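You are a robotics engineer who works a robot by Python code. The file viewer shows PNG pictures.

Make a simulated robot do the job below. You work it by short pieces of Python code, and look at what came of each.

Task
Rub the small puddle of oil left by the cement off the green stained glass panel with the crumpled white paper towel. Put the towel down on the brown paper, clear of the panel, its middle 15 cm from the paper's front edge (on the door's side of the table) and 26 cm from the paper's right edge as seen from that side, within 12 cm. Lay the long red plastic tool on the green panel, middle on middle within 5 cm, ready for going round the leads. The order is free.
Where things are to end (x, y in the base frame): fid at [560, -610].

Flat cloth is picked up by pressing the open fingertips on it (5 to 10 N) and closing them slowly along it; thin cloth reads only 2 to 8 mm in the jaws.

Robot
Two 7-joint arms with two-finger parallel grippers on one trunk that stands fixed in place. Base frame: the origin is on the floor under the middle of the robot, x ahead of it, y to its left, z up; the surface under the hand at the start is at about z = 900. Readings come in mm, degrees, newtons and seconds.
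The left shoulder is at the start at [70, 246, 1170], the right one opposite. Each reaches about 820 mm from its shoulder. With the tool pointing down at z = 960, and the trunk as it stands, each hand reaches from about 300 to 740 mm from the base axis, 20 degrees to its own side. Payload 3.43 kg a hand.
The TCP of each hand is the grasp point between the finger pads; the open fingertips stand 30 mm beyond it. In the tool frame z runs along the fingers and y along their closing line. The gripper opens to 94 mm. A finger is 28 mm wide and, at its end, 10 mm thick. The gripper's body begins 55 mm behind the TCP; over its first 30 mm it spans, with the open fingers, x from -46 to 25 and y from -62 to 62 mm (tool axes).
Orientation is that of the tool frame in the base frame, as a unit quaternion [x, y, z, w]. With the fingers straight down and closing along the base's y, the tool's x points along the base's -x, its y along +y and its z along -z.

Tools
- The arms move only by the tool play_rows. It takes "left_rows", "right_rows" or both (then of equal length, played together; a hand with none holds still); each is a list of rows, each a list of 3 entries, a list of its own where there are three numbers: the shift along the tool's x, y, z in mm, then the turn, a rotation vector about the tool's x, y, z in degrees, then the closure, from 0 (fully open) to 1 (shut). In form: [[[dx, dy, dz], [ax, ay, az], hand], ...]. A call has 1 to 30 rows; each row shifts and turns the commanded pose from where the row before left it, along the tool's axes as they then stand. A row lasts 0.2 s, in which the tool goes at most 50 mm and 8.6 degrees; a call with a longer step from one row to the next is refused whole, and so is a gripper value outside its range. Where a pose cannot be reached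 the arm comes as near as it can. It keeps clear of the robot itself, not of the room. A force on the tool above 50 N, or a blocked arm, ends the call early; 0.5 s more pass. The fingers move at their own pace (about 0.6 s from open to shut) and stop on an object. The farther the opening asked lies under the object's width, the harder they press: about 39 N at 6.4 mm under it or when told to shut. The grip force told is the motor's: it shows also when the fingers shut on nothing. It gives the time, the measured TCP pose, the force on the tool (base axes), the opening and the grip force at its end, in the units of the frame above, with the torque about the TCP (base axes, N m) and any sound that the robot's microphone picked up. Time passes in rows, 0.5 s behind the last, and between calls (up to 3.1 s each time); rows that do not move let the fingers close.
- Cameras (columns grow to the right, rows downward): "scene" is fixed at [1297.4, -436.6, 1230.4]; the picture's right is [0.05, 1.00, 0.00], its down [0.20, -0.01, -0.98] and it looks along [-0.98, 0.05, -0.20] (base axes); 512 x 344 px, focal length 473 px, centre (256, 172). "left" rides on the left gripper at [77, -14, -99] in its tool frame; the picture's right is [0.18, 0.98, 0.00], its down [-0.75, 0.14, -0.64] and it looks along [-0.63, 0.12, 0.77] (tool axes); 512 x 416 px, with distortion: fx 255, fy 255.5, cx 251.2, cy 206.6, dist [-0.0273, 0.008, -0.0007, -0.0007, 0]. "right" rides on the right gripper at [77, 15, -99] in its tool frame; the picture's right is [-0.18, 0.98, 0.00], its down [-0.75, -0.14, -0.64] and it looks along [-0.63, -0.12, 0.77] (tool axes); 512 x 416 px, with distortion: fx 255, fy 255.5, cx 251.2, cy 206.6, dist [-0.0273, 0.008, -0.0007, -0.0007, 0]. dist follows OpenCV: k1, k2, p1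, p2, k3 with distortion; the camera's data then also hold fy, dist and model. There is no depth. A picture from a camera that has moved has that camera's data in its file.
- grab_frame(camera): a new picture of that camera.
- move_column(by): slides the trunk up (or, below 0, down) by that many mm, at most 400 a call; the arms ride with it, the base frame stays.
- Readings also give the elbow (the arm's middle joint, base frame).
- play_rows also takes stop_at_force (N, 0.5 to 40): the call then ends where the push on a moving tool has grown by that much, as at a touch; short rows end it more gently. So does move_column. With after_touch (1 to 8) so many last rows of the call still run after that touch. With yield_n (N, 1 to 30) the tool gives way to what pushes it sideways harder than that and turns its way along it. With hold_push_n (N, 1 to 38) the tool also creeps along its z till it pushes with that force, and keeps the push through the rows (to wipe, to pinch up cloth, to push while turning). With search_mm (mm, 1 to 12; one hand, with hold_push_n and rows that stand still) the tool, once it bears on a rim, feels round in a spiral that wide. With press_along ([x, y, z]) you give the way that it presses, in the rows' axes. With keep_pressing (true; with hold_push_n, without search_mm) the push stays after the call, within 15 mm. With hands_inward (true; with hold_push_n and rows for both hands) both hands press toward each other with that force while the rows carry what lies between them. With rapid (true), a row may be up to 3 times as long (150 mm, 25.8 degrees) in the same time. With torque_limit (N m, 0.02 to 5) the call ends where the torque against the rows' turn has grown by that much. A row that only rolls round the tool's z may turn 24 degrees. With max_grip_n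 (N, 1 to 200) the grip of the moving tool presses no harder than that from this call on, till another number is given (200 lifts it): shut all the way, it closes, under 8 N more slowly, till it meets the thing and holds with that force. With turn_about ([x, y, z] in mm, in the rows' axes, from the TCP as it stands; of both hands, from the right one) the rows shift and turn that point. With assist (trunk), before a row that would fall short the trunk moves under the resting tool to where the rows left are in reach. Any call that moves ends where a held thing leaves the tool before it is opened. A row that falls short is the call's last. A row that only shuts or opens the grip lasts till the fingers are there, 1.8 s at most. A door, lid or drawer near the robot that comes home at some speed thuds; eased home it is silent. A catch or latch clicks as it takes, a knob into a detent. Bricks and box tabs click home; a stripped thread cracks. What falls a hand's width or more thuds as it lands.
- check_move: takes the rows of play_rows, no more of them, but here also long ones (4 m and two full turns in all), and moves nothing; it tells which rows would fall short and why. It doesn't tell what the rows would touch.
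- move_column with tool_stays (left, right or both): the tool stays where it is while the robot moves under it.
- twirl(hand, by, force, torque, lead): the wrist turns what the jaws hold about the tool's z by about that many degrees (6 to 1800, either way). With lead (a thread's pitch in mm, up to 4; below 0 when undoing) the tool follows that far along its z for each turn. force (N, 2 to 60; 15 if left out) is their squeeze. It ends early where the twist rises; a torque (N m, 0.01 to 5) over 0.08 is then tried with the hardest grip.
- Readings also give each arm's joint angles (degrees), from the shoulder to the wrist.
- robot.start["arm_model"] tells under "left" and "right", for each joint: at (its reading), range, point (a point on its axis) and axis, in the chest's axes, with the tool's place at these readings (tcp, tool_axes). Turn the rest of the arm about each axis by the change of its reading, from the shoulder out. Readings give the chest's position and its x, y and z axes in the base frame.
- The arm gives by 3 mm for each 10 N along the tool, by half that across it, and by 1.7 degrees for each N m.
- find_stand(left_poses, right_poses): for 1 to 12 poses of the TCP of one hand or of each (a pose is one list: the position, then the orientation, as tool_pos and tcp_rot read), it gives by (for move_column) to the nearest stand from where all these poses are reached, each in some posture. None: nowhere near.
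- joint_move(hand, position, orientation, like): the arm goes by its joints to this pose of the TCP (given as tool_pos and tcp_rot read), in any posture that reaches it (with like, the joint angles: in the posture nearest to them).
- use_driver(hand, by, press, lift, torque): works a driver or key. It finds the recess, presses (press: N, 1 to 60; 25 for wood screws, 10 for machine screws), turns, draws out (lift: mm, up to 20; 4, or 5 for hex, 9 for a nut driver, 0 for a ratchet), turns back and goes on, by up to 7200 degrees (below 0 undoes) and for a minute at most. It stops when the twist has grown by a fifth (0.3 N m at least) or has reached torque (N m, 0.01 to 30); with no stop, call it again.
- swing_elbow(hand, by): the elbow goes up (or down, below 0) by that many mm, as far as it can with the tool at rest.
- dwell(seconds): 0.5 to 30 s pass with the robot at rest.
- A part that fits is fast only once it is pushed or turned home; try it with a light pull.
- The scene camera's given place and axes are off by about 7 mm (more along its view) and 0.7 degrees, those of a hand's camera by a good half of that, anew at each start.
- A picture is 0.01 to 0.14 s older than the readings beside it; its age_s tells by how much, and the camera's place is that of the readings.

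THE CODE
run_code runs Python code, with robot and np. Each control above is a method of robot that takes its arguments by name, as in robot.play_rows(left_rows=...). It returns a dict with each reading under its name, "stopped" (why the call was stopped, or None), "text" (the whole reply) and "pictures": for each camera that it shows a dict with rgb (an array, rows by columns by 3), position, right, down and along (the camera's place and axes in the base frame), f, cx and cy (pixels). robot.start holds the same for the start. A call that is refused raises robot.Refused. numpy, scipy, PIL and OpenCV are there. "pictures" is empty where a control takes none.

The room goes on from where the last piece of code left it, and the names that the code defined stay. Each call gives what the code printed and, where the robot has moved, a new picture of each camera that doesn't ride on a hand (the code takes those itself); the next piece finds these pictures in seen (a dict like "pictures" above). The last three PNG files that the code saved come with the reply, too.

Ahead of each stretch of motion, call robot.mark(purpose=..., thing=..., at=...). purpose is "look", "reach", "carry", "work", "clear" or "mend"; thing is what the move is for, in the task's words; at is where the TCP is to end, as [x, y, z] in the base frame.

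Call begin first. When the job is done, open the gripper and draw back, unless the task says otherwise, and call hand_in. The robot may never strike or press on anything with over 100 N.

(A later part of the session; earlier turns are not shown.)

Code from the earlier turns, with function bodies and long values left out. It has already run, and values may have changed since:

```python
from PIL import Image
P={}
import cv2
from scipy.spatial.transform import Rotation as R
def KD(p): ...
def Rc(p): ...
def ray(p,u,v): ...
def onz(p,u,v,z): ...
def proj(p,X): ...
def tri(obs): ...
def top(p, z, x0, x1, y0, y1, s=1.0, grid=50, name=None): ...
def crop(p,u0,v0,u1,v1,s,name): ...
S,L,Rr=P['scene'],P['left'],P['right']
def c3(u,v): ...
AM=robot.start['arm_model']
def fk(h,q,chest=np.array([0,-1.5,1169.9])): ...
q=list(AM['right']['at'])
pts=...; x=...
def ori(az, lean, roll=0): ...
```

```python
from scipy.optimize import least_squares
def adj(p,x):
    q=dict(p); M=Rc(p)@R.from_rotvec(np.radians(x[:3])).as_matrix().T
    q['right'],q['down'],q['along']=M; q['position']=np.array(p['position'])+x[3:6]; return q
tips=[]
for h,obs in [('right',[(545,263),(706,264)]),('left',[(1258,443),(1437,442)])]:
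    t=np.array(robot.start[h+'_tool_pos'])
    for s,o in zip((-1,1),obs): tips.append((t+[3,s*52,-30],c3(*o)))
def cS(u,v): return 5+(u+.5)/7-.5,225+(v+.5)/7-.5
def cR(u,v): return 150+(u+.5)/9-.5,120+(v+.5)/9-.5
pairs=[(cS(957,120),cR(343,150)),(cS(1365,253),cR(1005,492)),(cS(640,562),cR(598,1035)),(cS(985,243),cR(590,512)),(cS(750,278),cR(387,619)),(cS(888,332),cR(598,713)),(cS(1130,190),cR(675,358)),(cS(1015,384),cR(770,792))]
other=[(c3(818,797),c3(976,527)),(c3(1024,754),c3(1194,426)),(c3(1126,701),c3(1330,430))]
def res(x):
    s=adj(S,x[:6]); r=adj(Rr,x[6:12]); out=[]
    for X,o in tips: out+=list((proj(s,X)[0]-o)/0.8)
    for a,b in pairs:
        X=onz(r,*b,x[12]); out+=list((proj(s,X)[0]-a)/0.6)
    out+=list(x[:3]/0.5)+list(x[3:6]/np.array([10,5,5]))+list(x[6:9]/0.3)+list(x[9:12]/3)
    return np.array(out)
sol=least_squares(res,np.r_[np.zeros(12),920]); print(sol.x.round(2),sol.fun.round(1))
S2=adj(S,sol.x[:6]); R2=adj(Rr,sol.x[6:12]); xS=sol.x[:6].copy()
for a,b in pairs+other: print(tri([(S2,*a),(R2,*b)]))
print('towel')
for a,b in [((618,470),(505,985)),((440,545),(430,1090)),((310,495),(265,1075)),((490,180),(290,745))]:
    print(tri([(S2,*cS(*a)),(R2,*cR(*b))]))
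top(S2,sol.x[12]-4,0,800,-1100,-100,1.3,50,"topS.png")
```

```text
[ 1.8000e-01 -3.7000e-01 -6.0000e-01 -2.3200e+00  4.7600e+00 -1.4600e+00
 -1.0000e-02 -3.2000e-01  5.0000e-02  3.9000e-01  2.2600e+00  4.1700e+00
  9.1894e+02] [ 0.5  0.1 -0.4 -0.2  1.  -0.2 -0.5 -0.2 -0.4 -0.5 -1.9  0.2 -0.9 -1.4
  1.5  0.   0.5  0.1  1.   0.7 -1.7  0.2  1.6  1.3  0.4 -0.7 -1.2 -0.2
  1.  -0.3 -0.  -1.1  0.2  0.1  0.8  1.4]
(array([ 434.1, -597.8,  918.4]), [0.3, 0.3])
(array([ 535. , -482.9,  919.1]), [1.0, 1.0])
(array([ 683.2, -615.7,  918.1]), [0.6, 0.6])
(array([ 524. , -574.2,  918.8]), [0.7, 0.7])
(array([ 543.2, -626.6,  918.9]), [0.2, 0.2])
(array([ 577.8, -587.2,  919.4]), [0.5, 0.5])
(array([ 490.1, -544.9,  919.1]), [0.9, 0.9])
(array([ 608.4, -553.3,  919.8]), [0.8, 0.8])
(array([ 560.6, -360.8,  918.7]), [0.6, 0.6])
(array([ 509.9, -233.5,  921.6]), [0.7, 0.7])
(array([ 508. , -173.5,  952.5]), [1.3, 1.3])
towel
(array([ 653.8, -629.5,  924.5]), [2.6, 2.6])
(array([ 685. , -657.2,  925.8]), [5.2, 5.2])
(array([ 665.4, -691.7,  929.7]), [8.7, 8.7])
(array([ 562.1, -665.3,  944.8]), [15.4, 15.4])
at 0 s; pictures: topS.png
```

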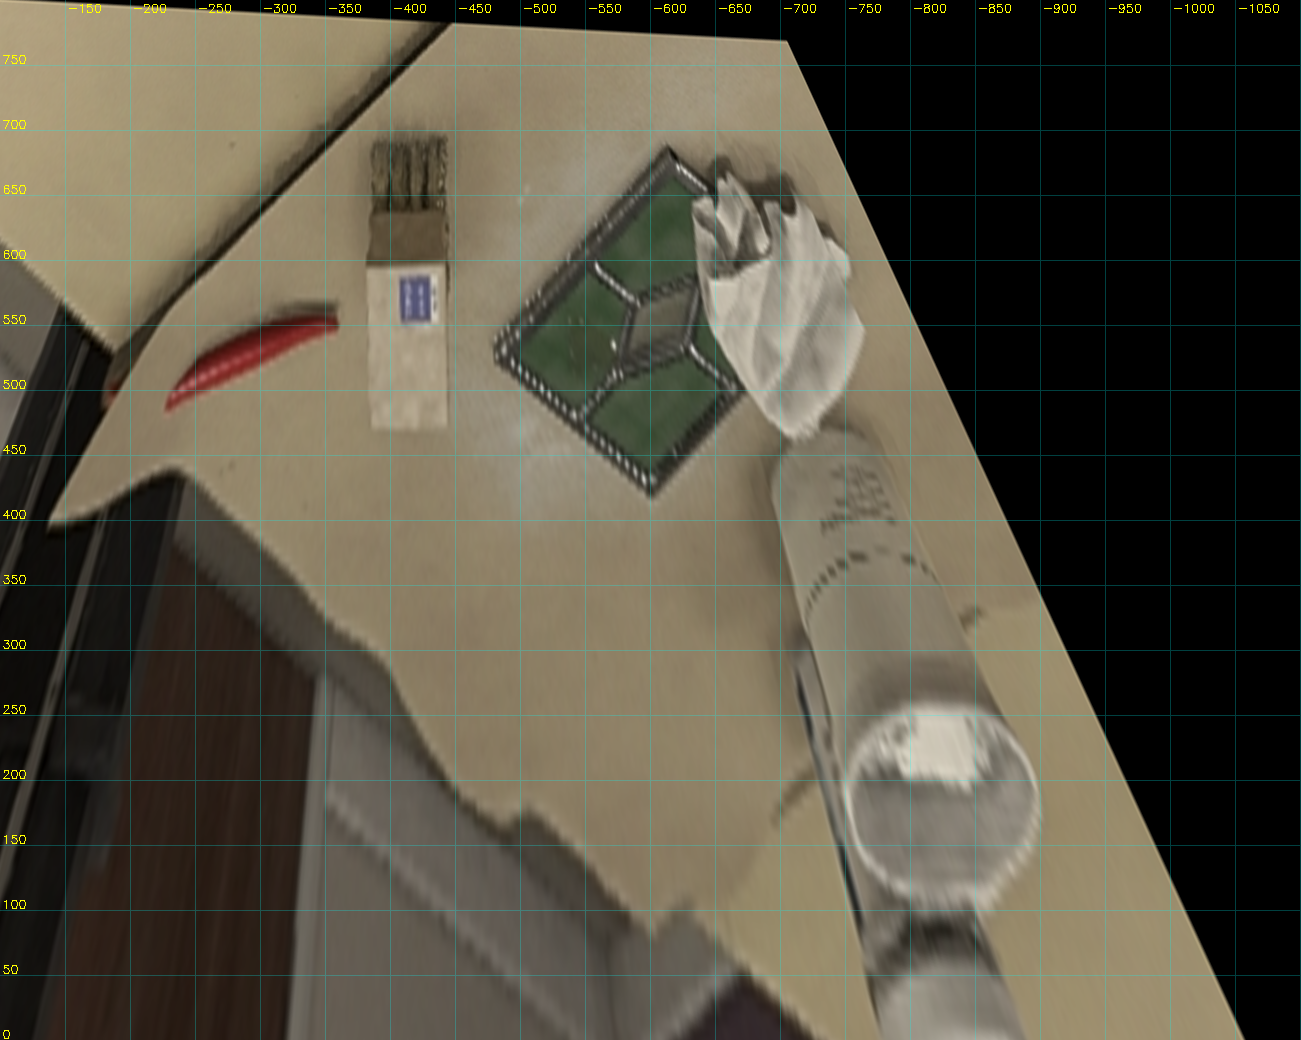

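```python
from scipy.spatial.transform import Slerp
last=dict(robot.start)
def pose(h,r=None):
    r=r or last
    return np.array(r[h+'_tool_pos'],float),R.from_quat(r[h+'_tcp_rot'])
def rows_from(p0,r0,seq):
    rows=[];p,r=np.array(p0,float),r0
    for (p1,r1,g) in seq:
        p1=np.array(p1,float)
        rows.append([list(map(float,r.inv().apply(p1-p))),list(map(float,np.degrees((r.inv()*r1).as_rotvec()))),float(g)])
        p,r=p1,r1
    return rows
def path(p0,r0,g0,wps,vmax=40,wmax=7,blend=25,ease=True,n=None):
    # wps: [(pos,rot,grip)], corners rounded, eased at both ends
    ps=[np.array(p0,float)]+[np.array(w[0],float) for w in wps]; rs=[r0]+[w[1] for w in wps]; gs=[g0]+[w[2] for w in wps]
    T=[0]
    for i in range(1,len(ps)):
        T.append(T[-1]+max(np.linalg.norm(ps[i]-ps[i-1])/vmax,np.degrees((rs[i-1].inv()*rs[i]).magnitude())/wmax,1e-3))
    T=np.array(T); tot=T[-1]; sl=Slerp(T,R.concatenate(rs)); ps=np.array(ps)
    acc=min(1.5,tot/2) if ease else 0
    n=n or int(np.ceil(tot+acc)); 
    tt=np.linspace(0,1,n+1)[1:]*(tot+acc)
    if ease: s=np.where(tt<acc,tt**2/(2*acc),np.where(tt>tot,tot-(tot+acc-tt)**2/(2*acc),tt-acc/2))
    else: s=tt
    s=np.clip(s,0,tot); out=[]
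    for si in s:
        w=min(blend/vmax,si,tot-si); ss=np.linspace(si-w,si+w,9)
        p=np.array([np.interp(ss,T,ps[:,k]).mean() for k in range(3)])
        out.append((p,sl(si),np.interp(si,T,gs)))
    return out
def play(h,seq,start=None,**kw):
    global last
    p0,r0=start or pose(h)
    r=robot.play_rows(**{h+'_rows':rows_from(p0,r0,seq)},**kw); last=r
    print({k:r[k] for k in r if k.startswith(h) or k in('t','stopped','chest position')})
    extra=[l for l in r['text'].split('\n') if not l.startswith(('left_','right_','t:','chest','trunk'))]
    if extra: print(extra)
    return r
def check(h,seq,start=None):
    p0,r0=start or pose(h)
    print(robot.check_move(**{h+'_rows':rows_from(p0,r0,seq)})['text'])
def snap(c,name,s=3):
    p=robot.grab_frame(camera=c)['pictures'][c]
    im=Image.fromarray(p['rgb']); im.resize((im.width*s,im.height*s),Image.BICUBIC).save(name); return p
p0,r0=pose('right')
for lean in (22,26,30,34):
    o=ori(-39,lean); G=np.array([612,-682,948.]); pre=G-130*o.apply([0,0,1])
    print(lean,pre); check('right',path(p0,r0,0,[(pre,o,0),(G,o,0)]))
```

```text
22 [ 574.15387984 -651.35281618 1068.53390109]
every row is in reach
26 [ 567.71181237 -646.1361328  1064.84322602]
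every row is in reach
30 [ 561.48551251 -641.09417458 1060.58330249]
every row is in reach
34 [ 555.50531414 -636.25150543 1055.77488443]
every row is in reach
at 0 s; pictures: scene
```

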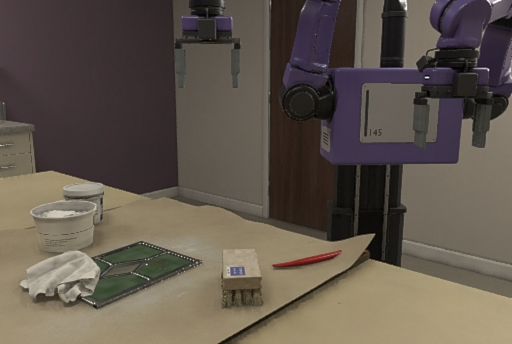

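```python
o=ori(-39,26); G=np.array([612,-682,948.]); pre=G-120*o.apply([0,0,1])
robot.mark(purpose="reach",thing="crumpled white paper towel",at=list(map(float,G)))
play('right',path(p0,r0,0,[(pre,o,0)]))
A1=snap('right','r1.png')
top(A1,930,480,780,-850,-480,3.2,25,"topR.png")
```

```text
{'stopped': None, 't': 2.7, 'right_tool_pos': [570.3, -650.8, 1059.1], 'right_tcp_rot': [0.323, 0.92, -0.074, 0.211], 'right_ft_force': [-0.6, -1.1, -0.9], 'right_wrist_torque': [0.02, 0.0, 0.03], 'right_opening': 94.2, 'right_finger_force': 0.0, 'right_joint angles': [125.5, 15.0, -49.3, 63.3, 57.0, -54.3, -6.2], 'right_elbow': [306.8, -340.8, 1314.4], "right joints allow a turn about the tool's z of": [180.0, -220.0], 'chest position': [-0.0, -1.7, 1170.4]}
["right joints allow a turn about the tool's z of: [180.0, -220.0]"]
at 3 s; pictures: scene, r1.png, topR.png
```

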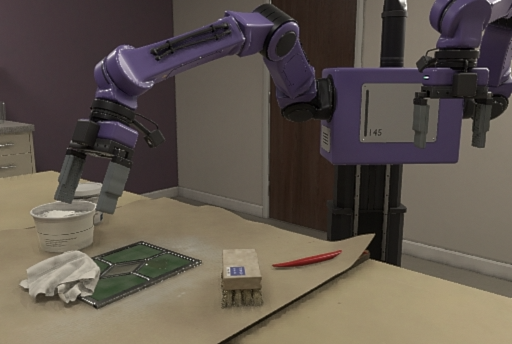

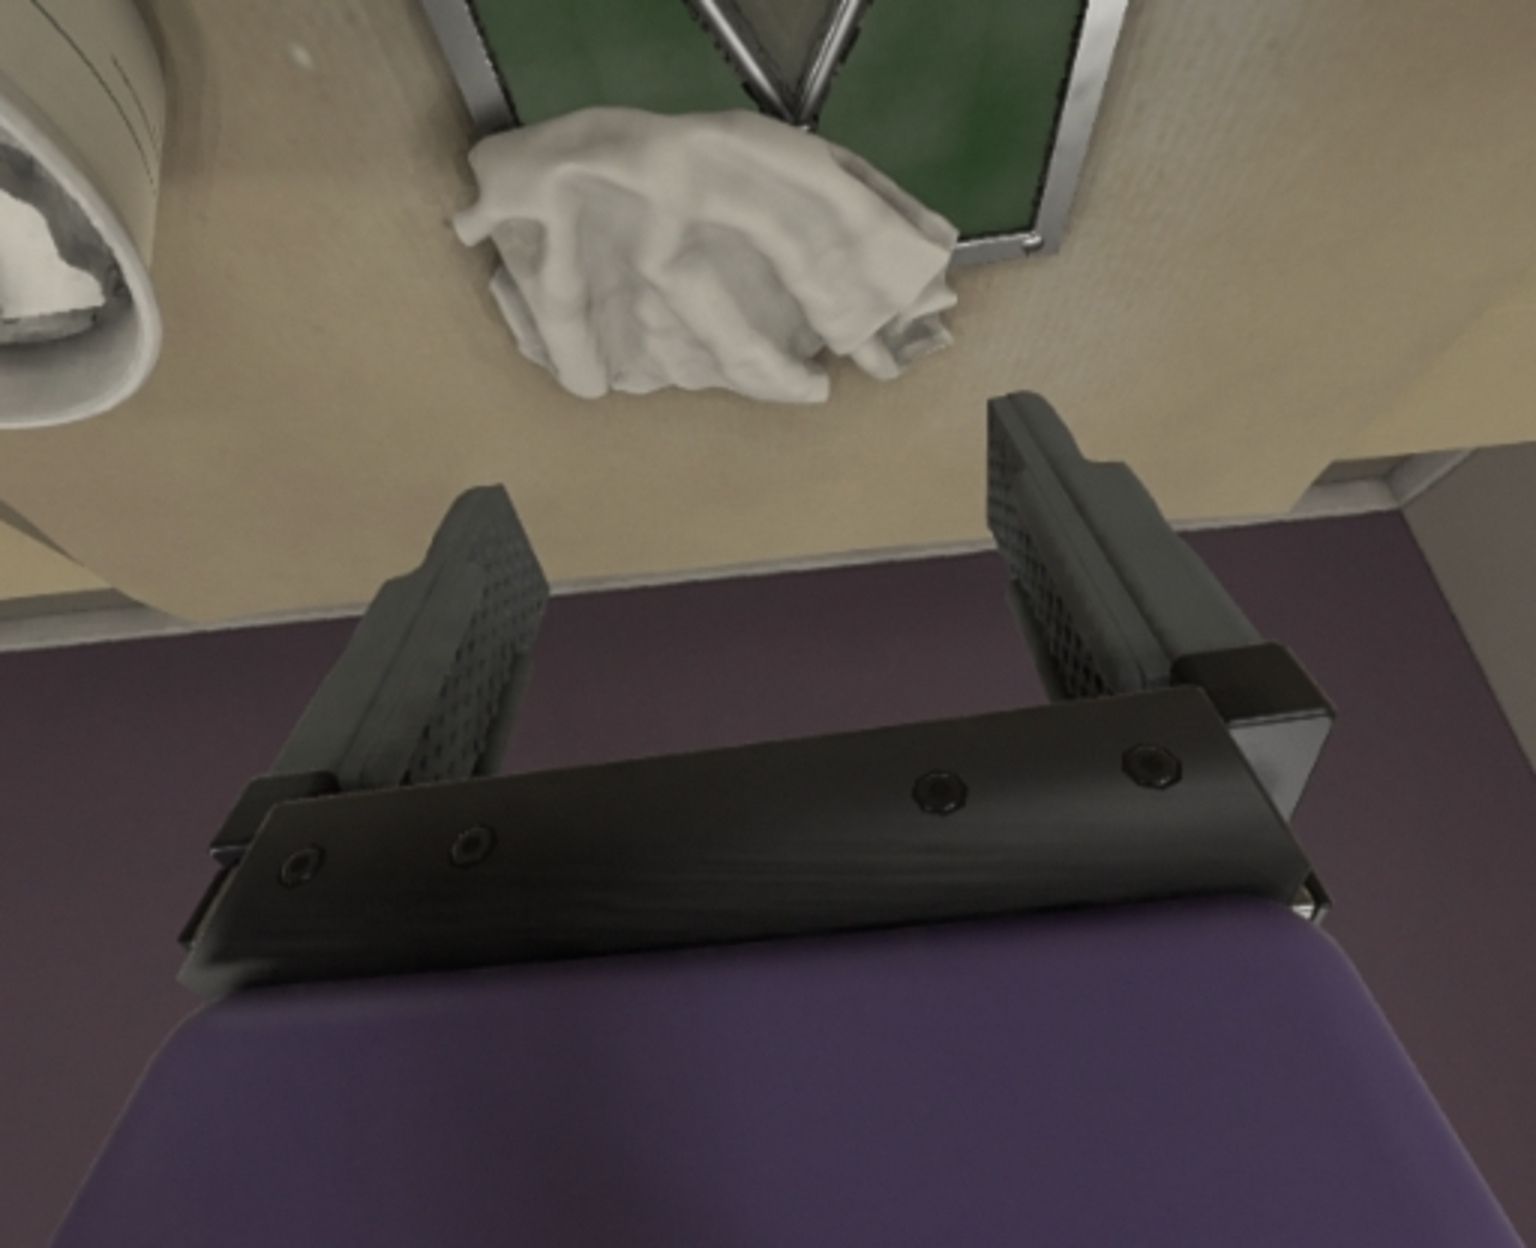

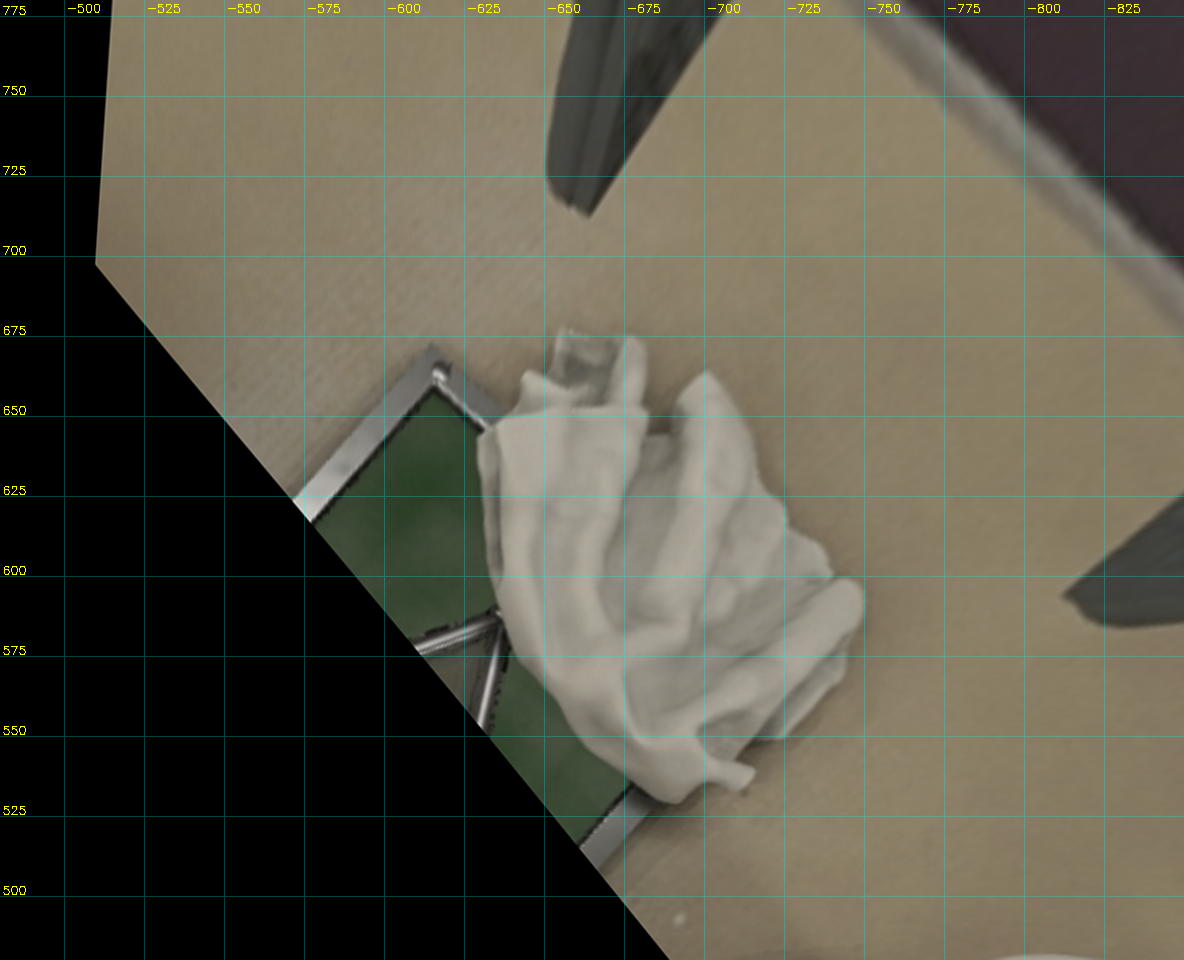

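```python
def avg(c,n=8):
    ps=[robot.grab_frame(camera=c)['pictures'][c] for _ in range(n)]
    p=dict(ps[-1]); p['rgb']=np.mean([q['rgb'].astype(float) for q in ps],0).round().astype(np.uint8); return p
Sa=adj(avg('scene'),xS); A1=avg('right',4)
def gridcrop(p,u0,v0,u1,v1,s,name,step=10,gain=None):
    a=p['rgb'][v0:v1,u0:u1]
    if gain: a=np.clip((a.astype(float)-gain[0])*255/(gain[1]-gain[0]),0,255).astype(np.uint8)
    im=np.array(Image.fromarray(a).resize(((u1-u0)*s,(v1-v0)*s),Image.BICUBIC))
    for u in range(int(np.ceil(u0/step))*step,u1,step):
        x=int((u-u0+.5)*s); cv2.line(im,(x,0),(x,8),(255,255,0),1); cv2.putText(im,str(u),(x-10,20),0,0.4,(255,255,0),1)
        for v in range(int(np.ceil(v0/step))*step,v1,step): cv2.circle(im,(x,int((v-v0+.5)*s)),1,(0,255,255),-1)
    for v in range(int(np.ceil(v0/step))*step,v1,step):
        y=int((v-v0+.5)*s); cv2.putText(im,str(v),(0,y+4),0,0.4,(255,255,0),1)
    Image.fromarray(im).save(name); return im
gridcrop(Sa,12,240,112,312,13,'c1.png',gain=(40,210))
gridcrop(A1,140,20,330,145,7,'c2.png',gain=(60,190))
print('panel corner',tri([(A1,*c3(1040,243)),(Sa,*cS(640,555))]), onz(A1,*c3(1040,243),919))
# tub rim
for z in (985,995,1005):
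    a=np.array([onz(R2,*c3(*q),z) for q in [(173,455),(270,393),(403,510),(335,585),(215,545),(360,435)]])
    b=np.array([onz(S2,*c3(*q),z) for q in [(90,637),(290,615),(190,657),(200,600)]])
    def circ(a):
        s=np.linalg.lstsq(np.c_[2*a[:,:2],np.ones(len(a))],(a[:,:2]**2).sum(1),rcond=None)[0]; return s[:2].round(),np.sqrt(s[2]+s[0]**2+s[1]**2).round()
    print(z,circ(a),circ(b))
```

```text
panel corner (array([ 677.4, -618.2,  916.9]), [1.5, 1.5]) [ 676.05815587 -619.17586735  919.        ]
985 (array([ 428., -737.]), np.float64(60.0)) (array([ 433., -736.]), np.float64(62.0))
995 (array([ 423., -729.]), np.float64(58.0)) (array([ 469., -723.]), np.float64(60.0))
1005 (array([ 418., -721.]), np.float64(57.0)) (array([ 504., -711.]), np.float64(57.0))
at 3 s; pictures: c1.png, c2.png
```

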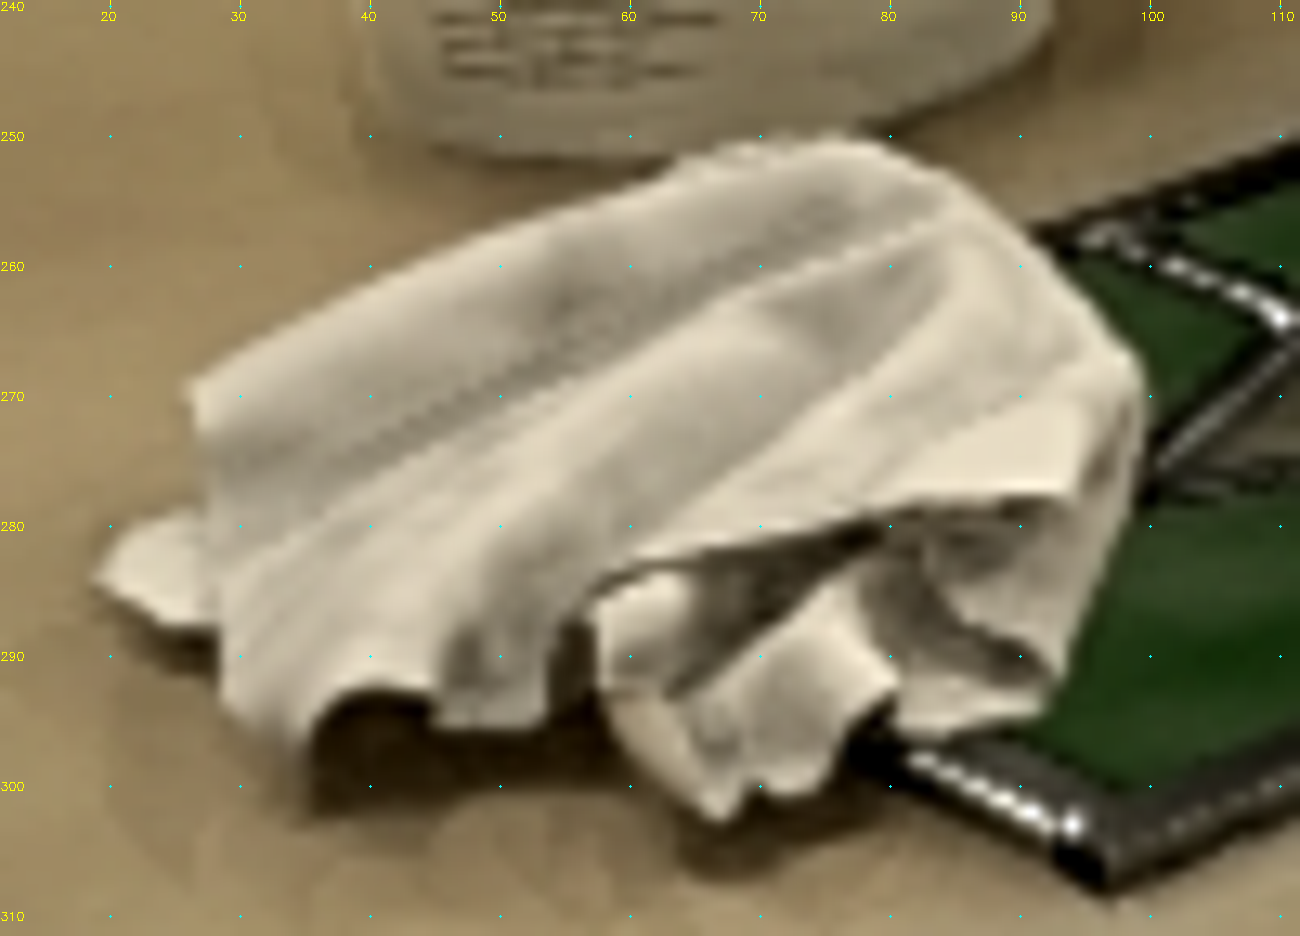

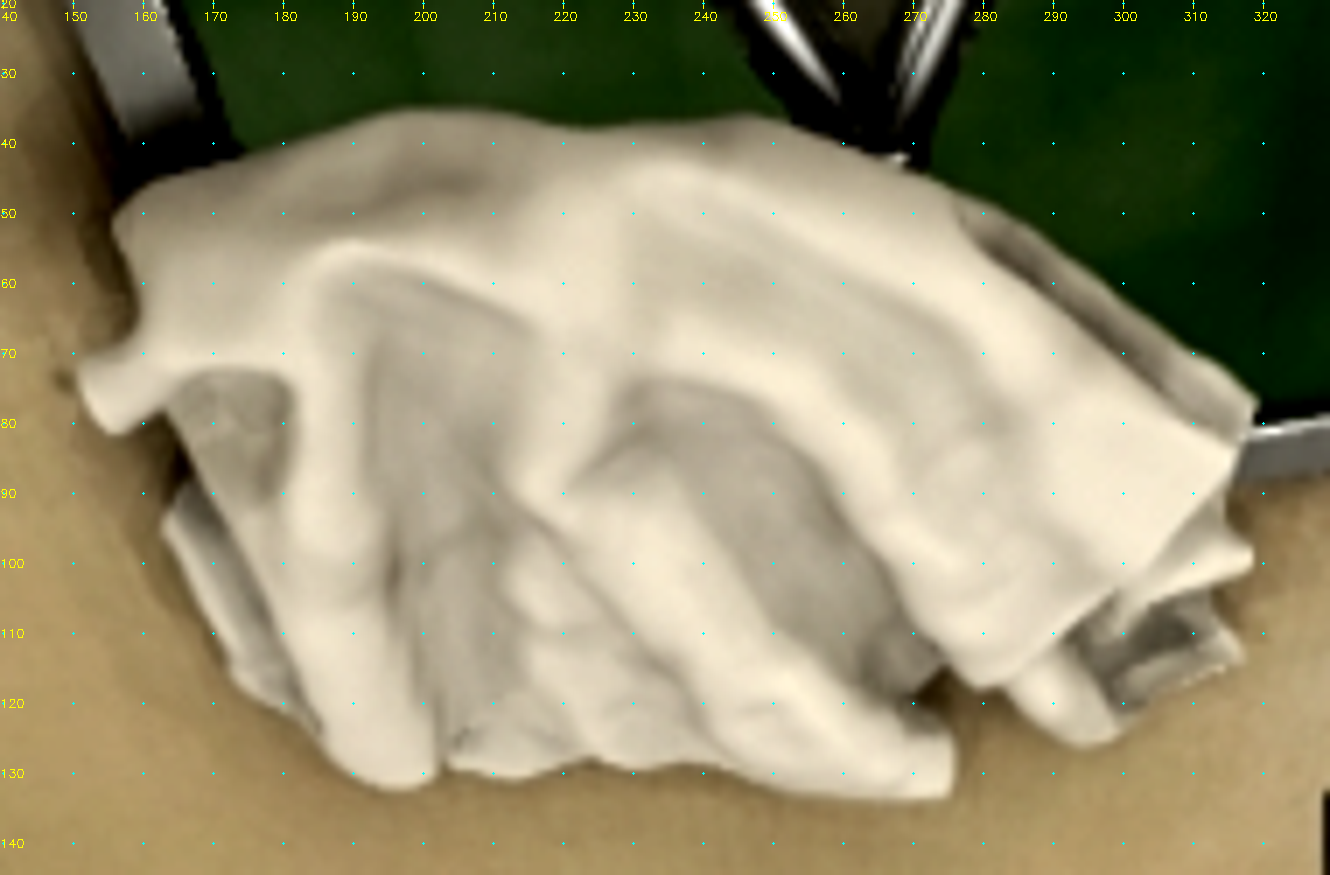

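```python
for n,a,b in [("flap corner",(316,84),(94,277.5)),("flap other",(279,117),(57,285)),("low corner",(319,78),(92,294)),("mid tip",(318,99),(80.5,292.5)),("tip",(317,113),(67,303)),("fold end",(275,131),(45,294)),("right ridge end",(196,131),(26,269)),("right low",(173,116),(19,284)),("ridge jn",(218,88),(68,263)),("ridge top",(190,56),(74,250)),("ridge 2",(228,52),(86,256)),("r3",(278,50),(98.5,267))]:
    print(n,tri([(A1,*a),(Sa,*b)]))
for a in [(197,35),(222,38),(247,36),(270,44),(157,50),(152,75),(164,94)]:
    print(a,[onz(A1,*a,z)[:2].round() for z in (920,930,940)])
```

```text
flap corner (array([ 638.7, -630. ,  939.1]), [1.5, 1.5])
flap other (array([ 647.6, -679.3,  932.5]), [0.7, 0.7])
low corner (array([ 651.8, -631.1,  919.7]), [2.1, 2.1])
mid tip (array([ 663.6, -642.8,  928. ]), [1.7, 1.7])
tip (array([ 683. , -656. ,  922.6]), [2.2, 2.2])
fold end (array([ 661.3, -694.6,  927.7]), [4.3, 4.3])
right ridge end (array([ 593.1, -743.7,  934.3]), [0.5, 0.5])
right low (array([ 577.9, -764.9,  904.2]), [1.4, 1.4])
ridge jn (array([ 579.1, -685.2,  937.5]), [0.1, 0.1])
ridge top (array([ 547.5, -679.2,  943.5]), [6.7, 6.7])
ridge 2 (array([ 566.2, -657.4,  941.9]), [3.4, 3.4])
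r3 (array([ 595.1, -633.3,  936.2]), [0.5, 0.5])
(197, 35) [array([ 549., -668.]), array([ 546., -663.]), array([ 543., -658.])]
(222, 38) [array([ 565., -659.]), array([ 561., -654.]), array([ 557., -649.])]
(247, 36) [array([ 578., -646.]), array([ 574., -642.]), array([ 569., -638.])]
(270, 44) [array([ 596., -639.]), array([ 591., -636.]), array([ 585., -632.])]
(157, 50) [array([ 532., -697.]), array([ 529., -690.]), array([ 527., -683.])]
(152, 75) [array([ 537., -720.]), array([ 535., -712.]), array([ 532., -704.])]
(164, 94) [array([ 553., -732.]), array([ 550., -723.]), array([ 547., -715.])]
at 3 s; pictures: none, as the robot has not moved
```

```python
og=ori(-40,20); G=np.array([592,-671.5,953.])
p0,r0=pose('right')
H=G+[0,0,29]
seq=path(p0,r0,0,[(H,og,0)],vmax=30)
seq2=[(H-[0,0,z],og,0) for z in (4,8,12,15,18,20,22,24,26,28,30)]
check('right',seq+seq2)
robot.mark(purpose="reach",thing="crumpled white paper towel",at=list(map(float,G)))
r=play('right',seq)
if not r['stopped']:
    r=play('right',seq2,start=(H,og),stop_at_force=4)
A2=snap('right','r1.png',2)
Sb=adj(avg('scene',3),xS); gridcrop(Sb,0,180,220,320,6,'c1.png',step=20);
```

```text
every row is in reach
{'stopped': None, 't': 4.2, 'right_tool_pos': [591.9, -671.1, 980.7], 'right_tcp_rot': [0.34, 0.923, -0.061, 0.167], 'right_ft_force': [-0.5, -0.1, -0.3], 'right_wrist_torque': [-0.03, 0.03, 0.0], 'right_opening': 94.2, 'right_finger_force': 0.1, 'right_joint angles': [108.5, 25.5, -43.6, 40.1, 56.4, -62.4, 5.8], 'right_elbow': [316.2, -390.2, 1229.3], "right joints allow a turn about the tool's z of": [170.0, -190.0], 'chest position': [-0.0, -1.5, 1170.4]}
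["right joints allow a turn about the tool's z of: [170.0, -190.0]"]
{'stopped': "stopped in row 11 (right hand): the force on the tool changed by as much as was asked; the commanded pose now lies on the row's line, as far along as the tool got", 't': 7.1, 'right_tool_pos': [592.2, -668.5, 954.3], 'right_tcp_rot': [0.34, 0.924, -0.062, 0.167], 'right_ft_force': [0.3, 0.4, 1.2], 'right_wrist_torque': [-0.02, 0.04, 0.02], 'right_opening': 94.2, 'right_finger_force': 0.0, 'right_joint angles': [105.7, 25.8, -42.1, 40.0, 56.1, -59.6, 4.7], 'right_elbow': [318.3, -394.7, 1216.9], "right joints allow a turn about the tool's z of": [170.0, -190.0], 'chest position': [-0.2, -1.4, 1170.3]}
["right joints allow a turn about the tool's z of: [170.0, -190.0]", "stopped in row 11 (right hand): the force on the tool changed by as much as was asked; the commanded pose now lies on the row's line, as far along as the tool got"]
at 7 s; pictures: scene, r1.png, c1.png
```

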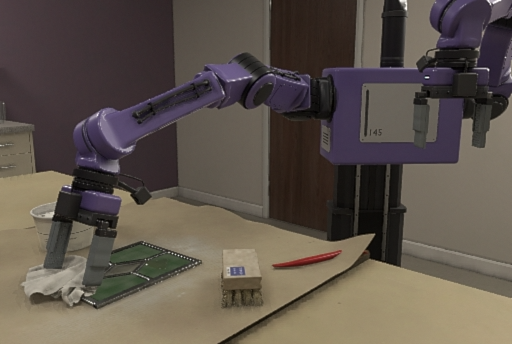

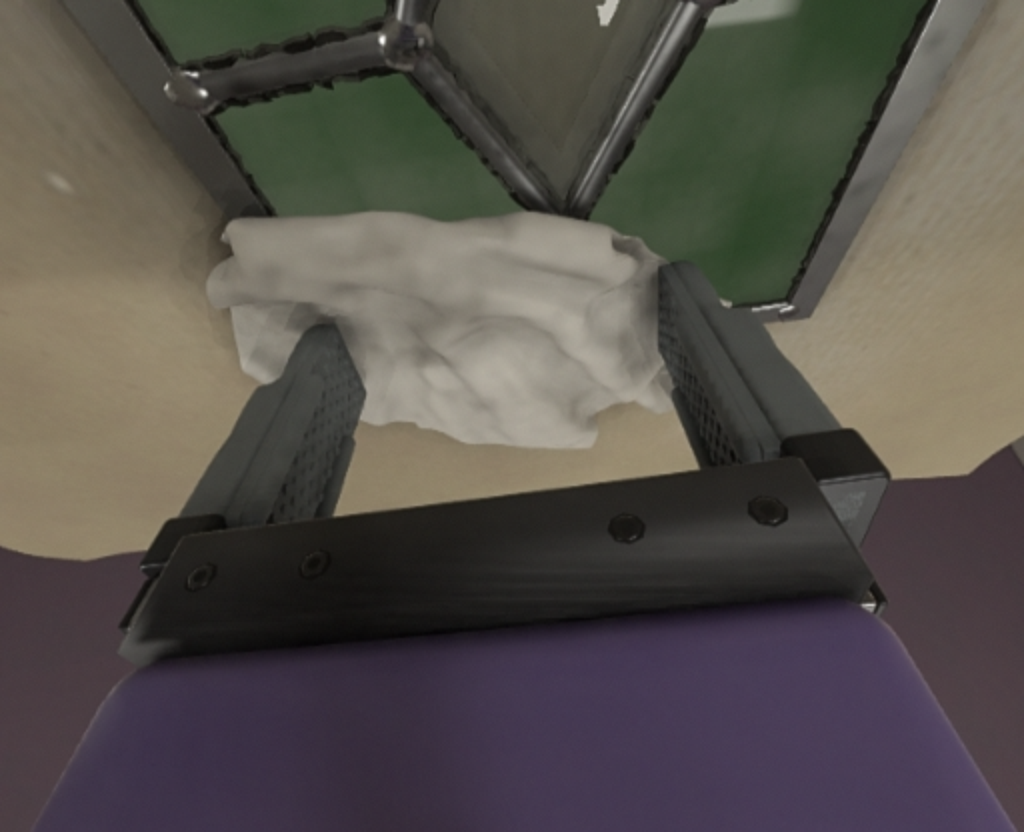

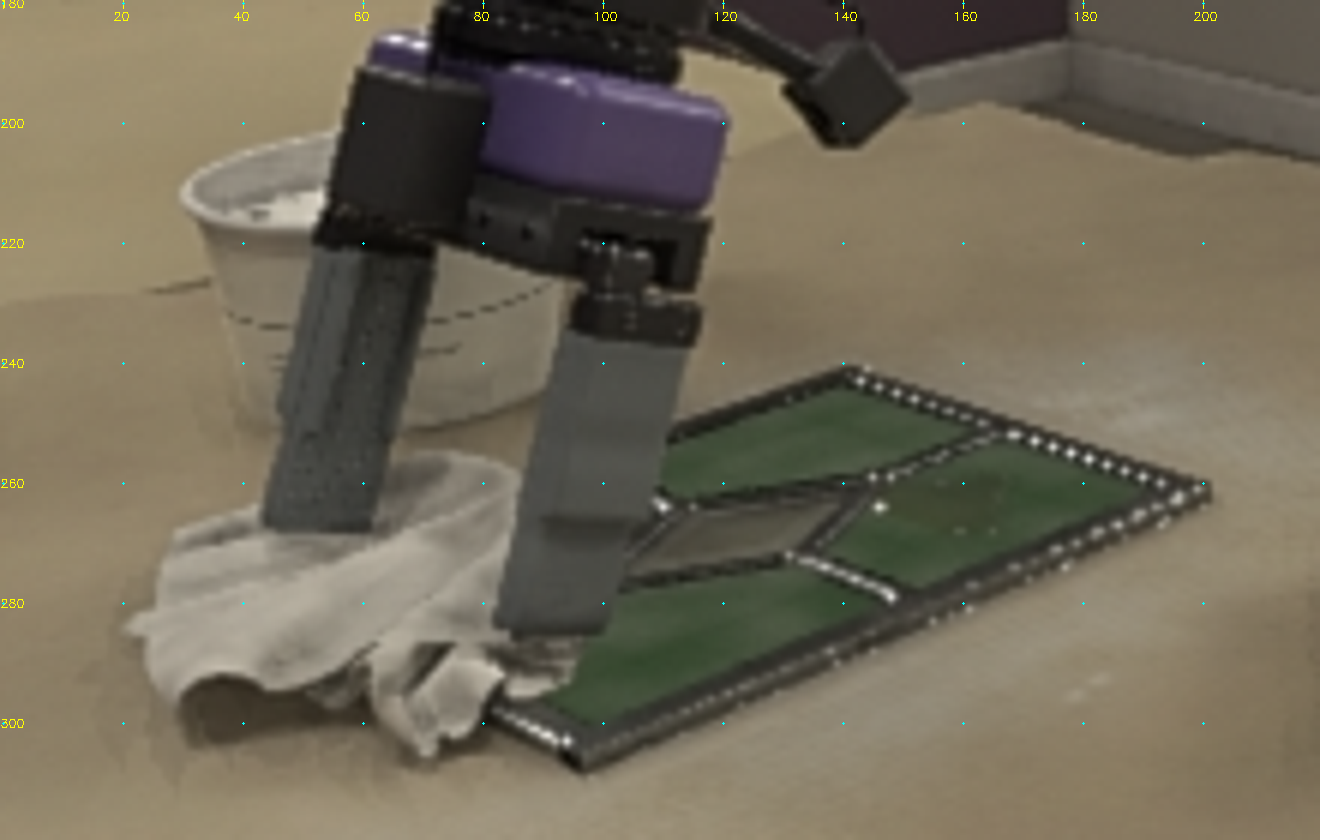

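```python
robot.mark(purpose="reach",thing="crumpled white paper towel",at=[592,-669,953])
p0,r0=pose('right')
seq=[(p0,r0,g) for g in (0,0.1,0.2,0.3,0.4,0.5,0.6,0.7,0.8,0.9,1,1,1)]
r=play('right',seq,hold_push_n=5)
A3=snap('right','r1.png',2)
Sb=adj(avg('scene',3),xS); gridcrop(Sb,0,180,220,320,6,'c1.png',step=20);
```

```text
{'stopped': None, 't': 12.1, 'right_tool_pos': [593.0, -670.7, 954.1], 'right_tcp_rot': [0.342, 0.923, -0.058, 0.169], 'right_ft_force': [1.4, 0.9, 5.2], 'right_mean force': [0.47, 0.73, 4.4], 'right_wrist_torque': [0.04, -0.01, 0.0], 'right_opening': 6.3, 'right_finger_force': 39.5, 'right_joint angles': [104.8, 26.8, -41.3, 38.1, 56.2, -60.3, 5.5], 'right_elbow': [317.7, -395.3, 1213.4], "right joints allow a turn about the tool's z of": [170.0, -190.0], 'chest position': [-0.9, 0.6, 1170.7]}
["right joints allow a turn about the tool's z of: [170.0, -190.0]"]
at 12 s; pictures: scene, r1.png, c1.png
```

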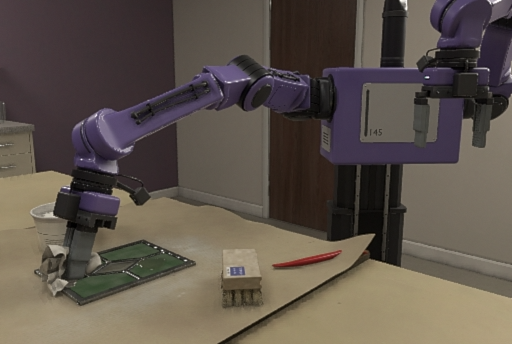

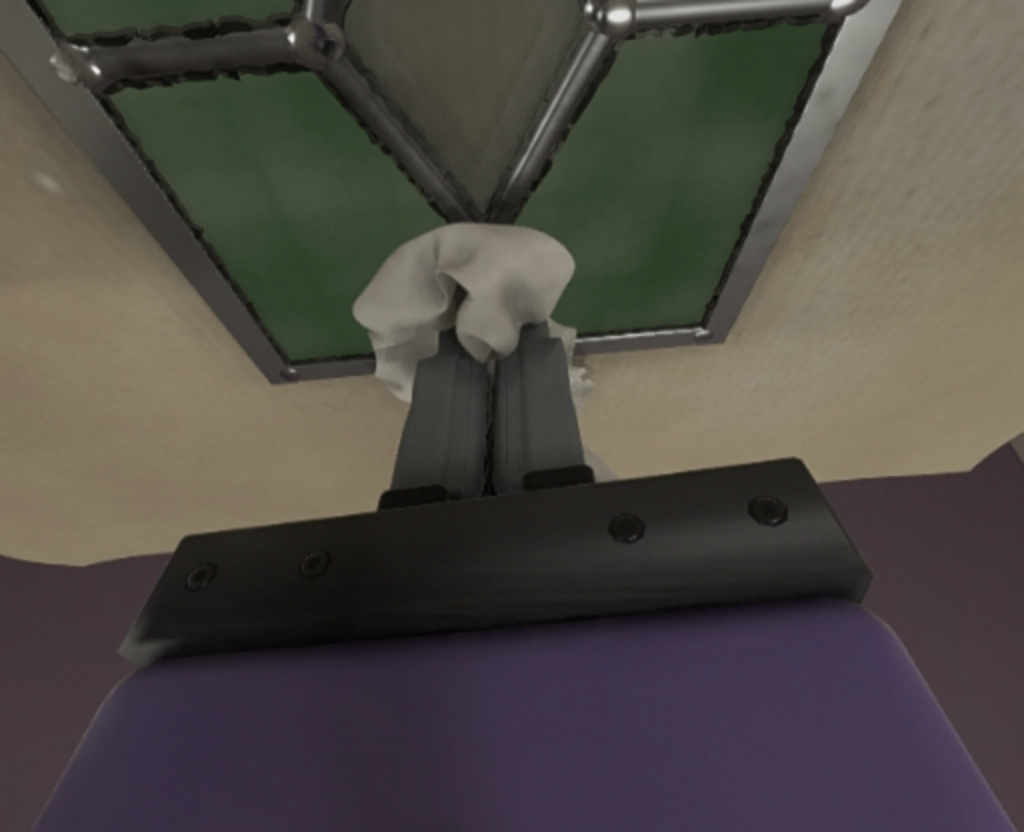

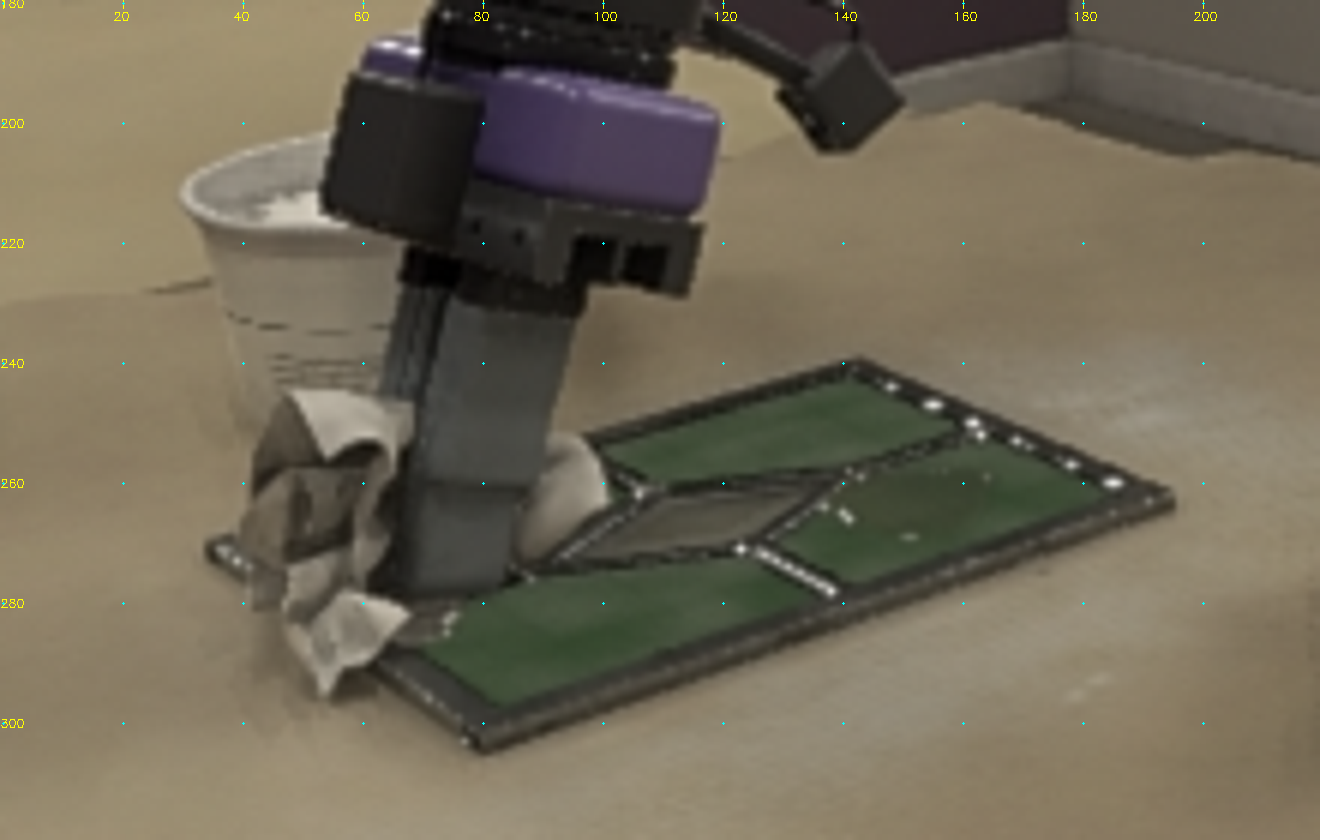

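```python
def g6(x,y): return (x+.5)/6-.5,180+(y+.5)/6-.5
before=[(852,370),(1208,487),(582,760)]; after=[(857,361),(1172,494),(482,741),(208,543)]
B=np.array([onz(Sb,*g6(*a),919) for a in before]); A=np.array([onz(Sb,*g6(*a),919) for a in after]); print(B.round(),A.round())
print('centre before',(B[0]+B[2])/2,'after',(A[0]+A[2])/2,(A[1]+A[3])/2)
print([np.degrees(np.arctan2(*(X[2]-X[1])[[1,0]])) for X in (B,A)])
def c2(u,v): return (u+.5)/2-.5,(v+.5)/2-.5
for p,pts in [(A2,[(402,42),(186,90),(785,308)]),(A3,[(312,38),(85,70),(702,334),(290,374),(612,14),(845,2)])]:
    print([onz(p,*c2(*a),920)[:2].round() for a in pts])
top(Sb,919,400,720,-780,-440,3,25,"topS.png")
top(A3,919,480,720,-780,-520,4,25,"topR.png")
```

```text
[[ 433. -597.  919.]
 [ 535. -480.  919.]
 [ 690. -613.  919.]] [[ 425. -597.  919.]
 [ 540. -489.  919.]
 [ 679. -638.  919.]
 [ 561. -746.  919.]]
centre before [ 561.50417858 -604.8201668   919.        ] after [ 552.12503591 -617.46050883  919.        ] [ 550.41854465 -617.50152854  919.        ]
[np.float64(-40.781106777408105), np.float64(-46.88119940379304)]
[array([ 538., -629.]), array([ 512., -660.]), array([ 666., -620.])]
[array([ 529., -639.]), array([ 500., -666.]), array([ 659., -645.]), array([ 560., -736.]), array([ 567., -605.]), array([ 597., -579.])]
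at 12 s; pictures: topS.png, topR.png
```

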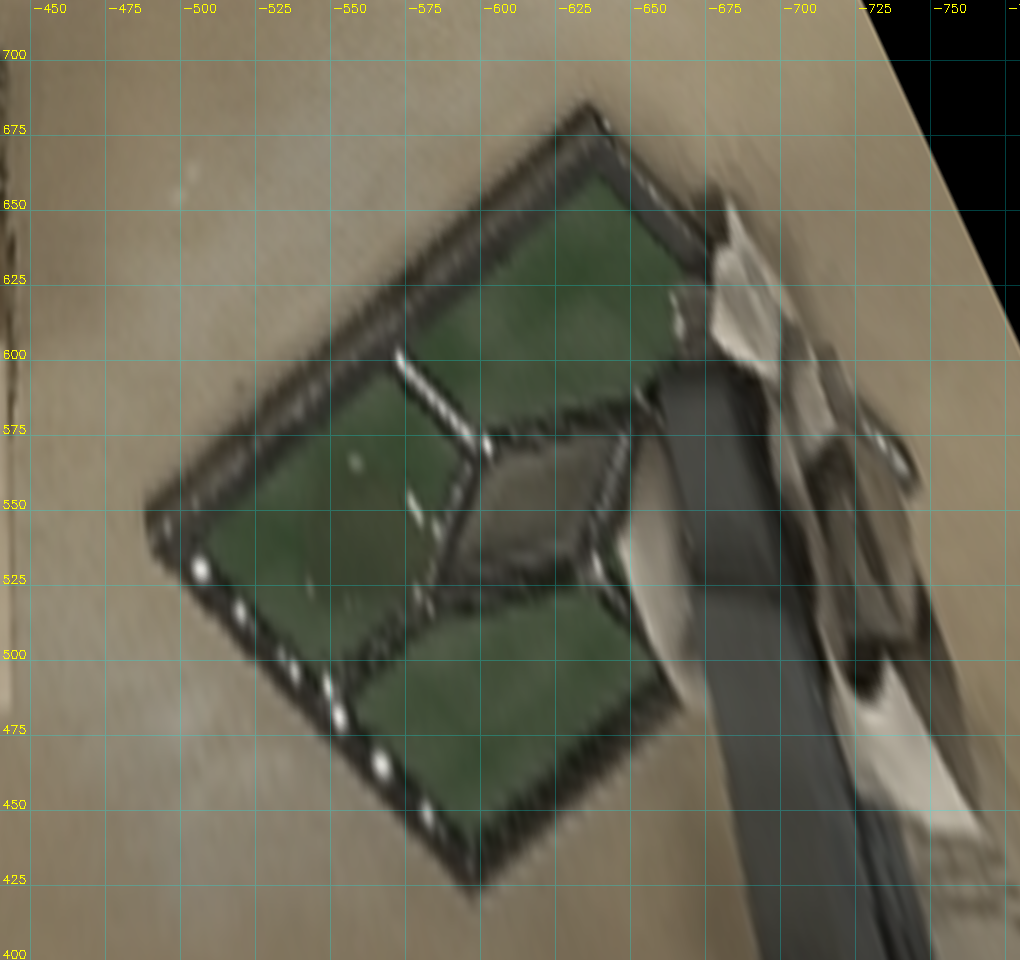

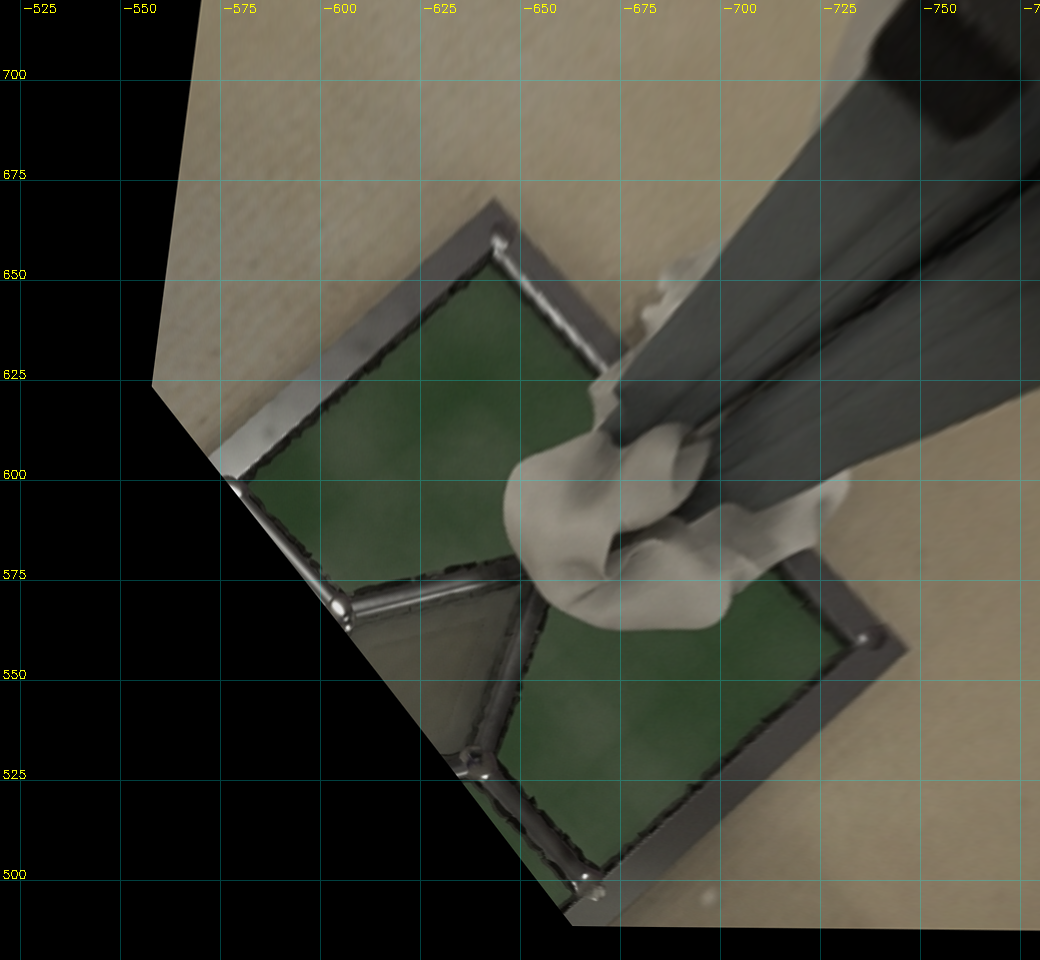

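```python
p0,r0=pose('right')
ow=ori(-40,4)
Hv=np.array([566,-600,1010.])
seq=path(p0,r0,1,[(p0+[-5,5,45],ori(-40,19),1),(Hv,ow,1)],vmax=25,wmax=5,blend=20)
check('right',seq)
robot.mark(purpose="carry",thing="crumpled white paper towel",at=list(map(float,Hv)))
r=play('right',seq)
A4=snap('right','r1.png',2)
Sb=adj(avg('scene',4),xS); gridcrop(Sb,20,180,240,320,6,'c1.png',step=20);
top(A4,919,440,720,-780,-460,3.5,25,"topR.png");
```

```text
every row is in reach
{'stopped': None, 't': 14.2, 'right_tool_pos': [566.7, -600.3, 1006.5], 'right_tcp_rot': [0.34, 0.94, -0.014, 0.028], 'right_ft_force': [0.2, -0.6, 0.0], 'right_wrist_torque': [0.01, -0.01, 0.01], 'right_opening': 6.3, 'right_finger_force': 38.9, 'right_joint angles': [115.7, 21.0, -40.4, 45.7, 53.0, -83.1, 18.3], 'right_elbow': [317.2, -366.7, 1264.8], "right joints allow a turn about the tool's z of": [150.0, -200.0], 'chest position': [-0.9, -0.3, 1170.8]}
["right joints allow a turn about the tool's z of: [150.0, -200.0]"]
at 14 s; pictures: scene, r1.png, c1.png, topR.png
```

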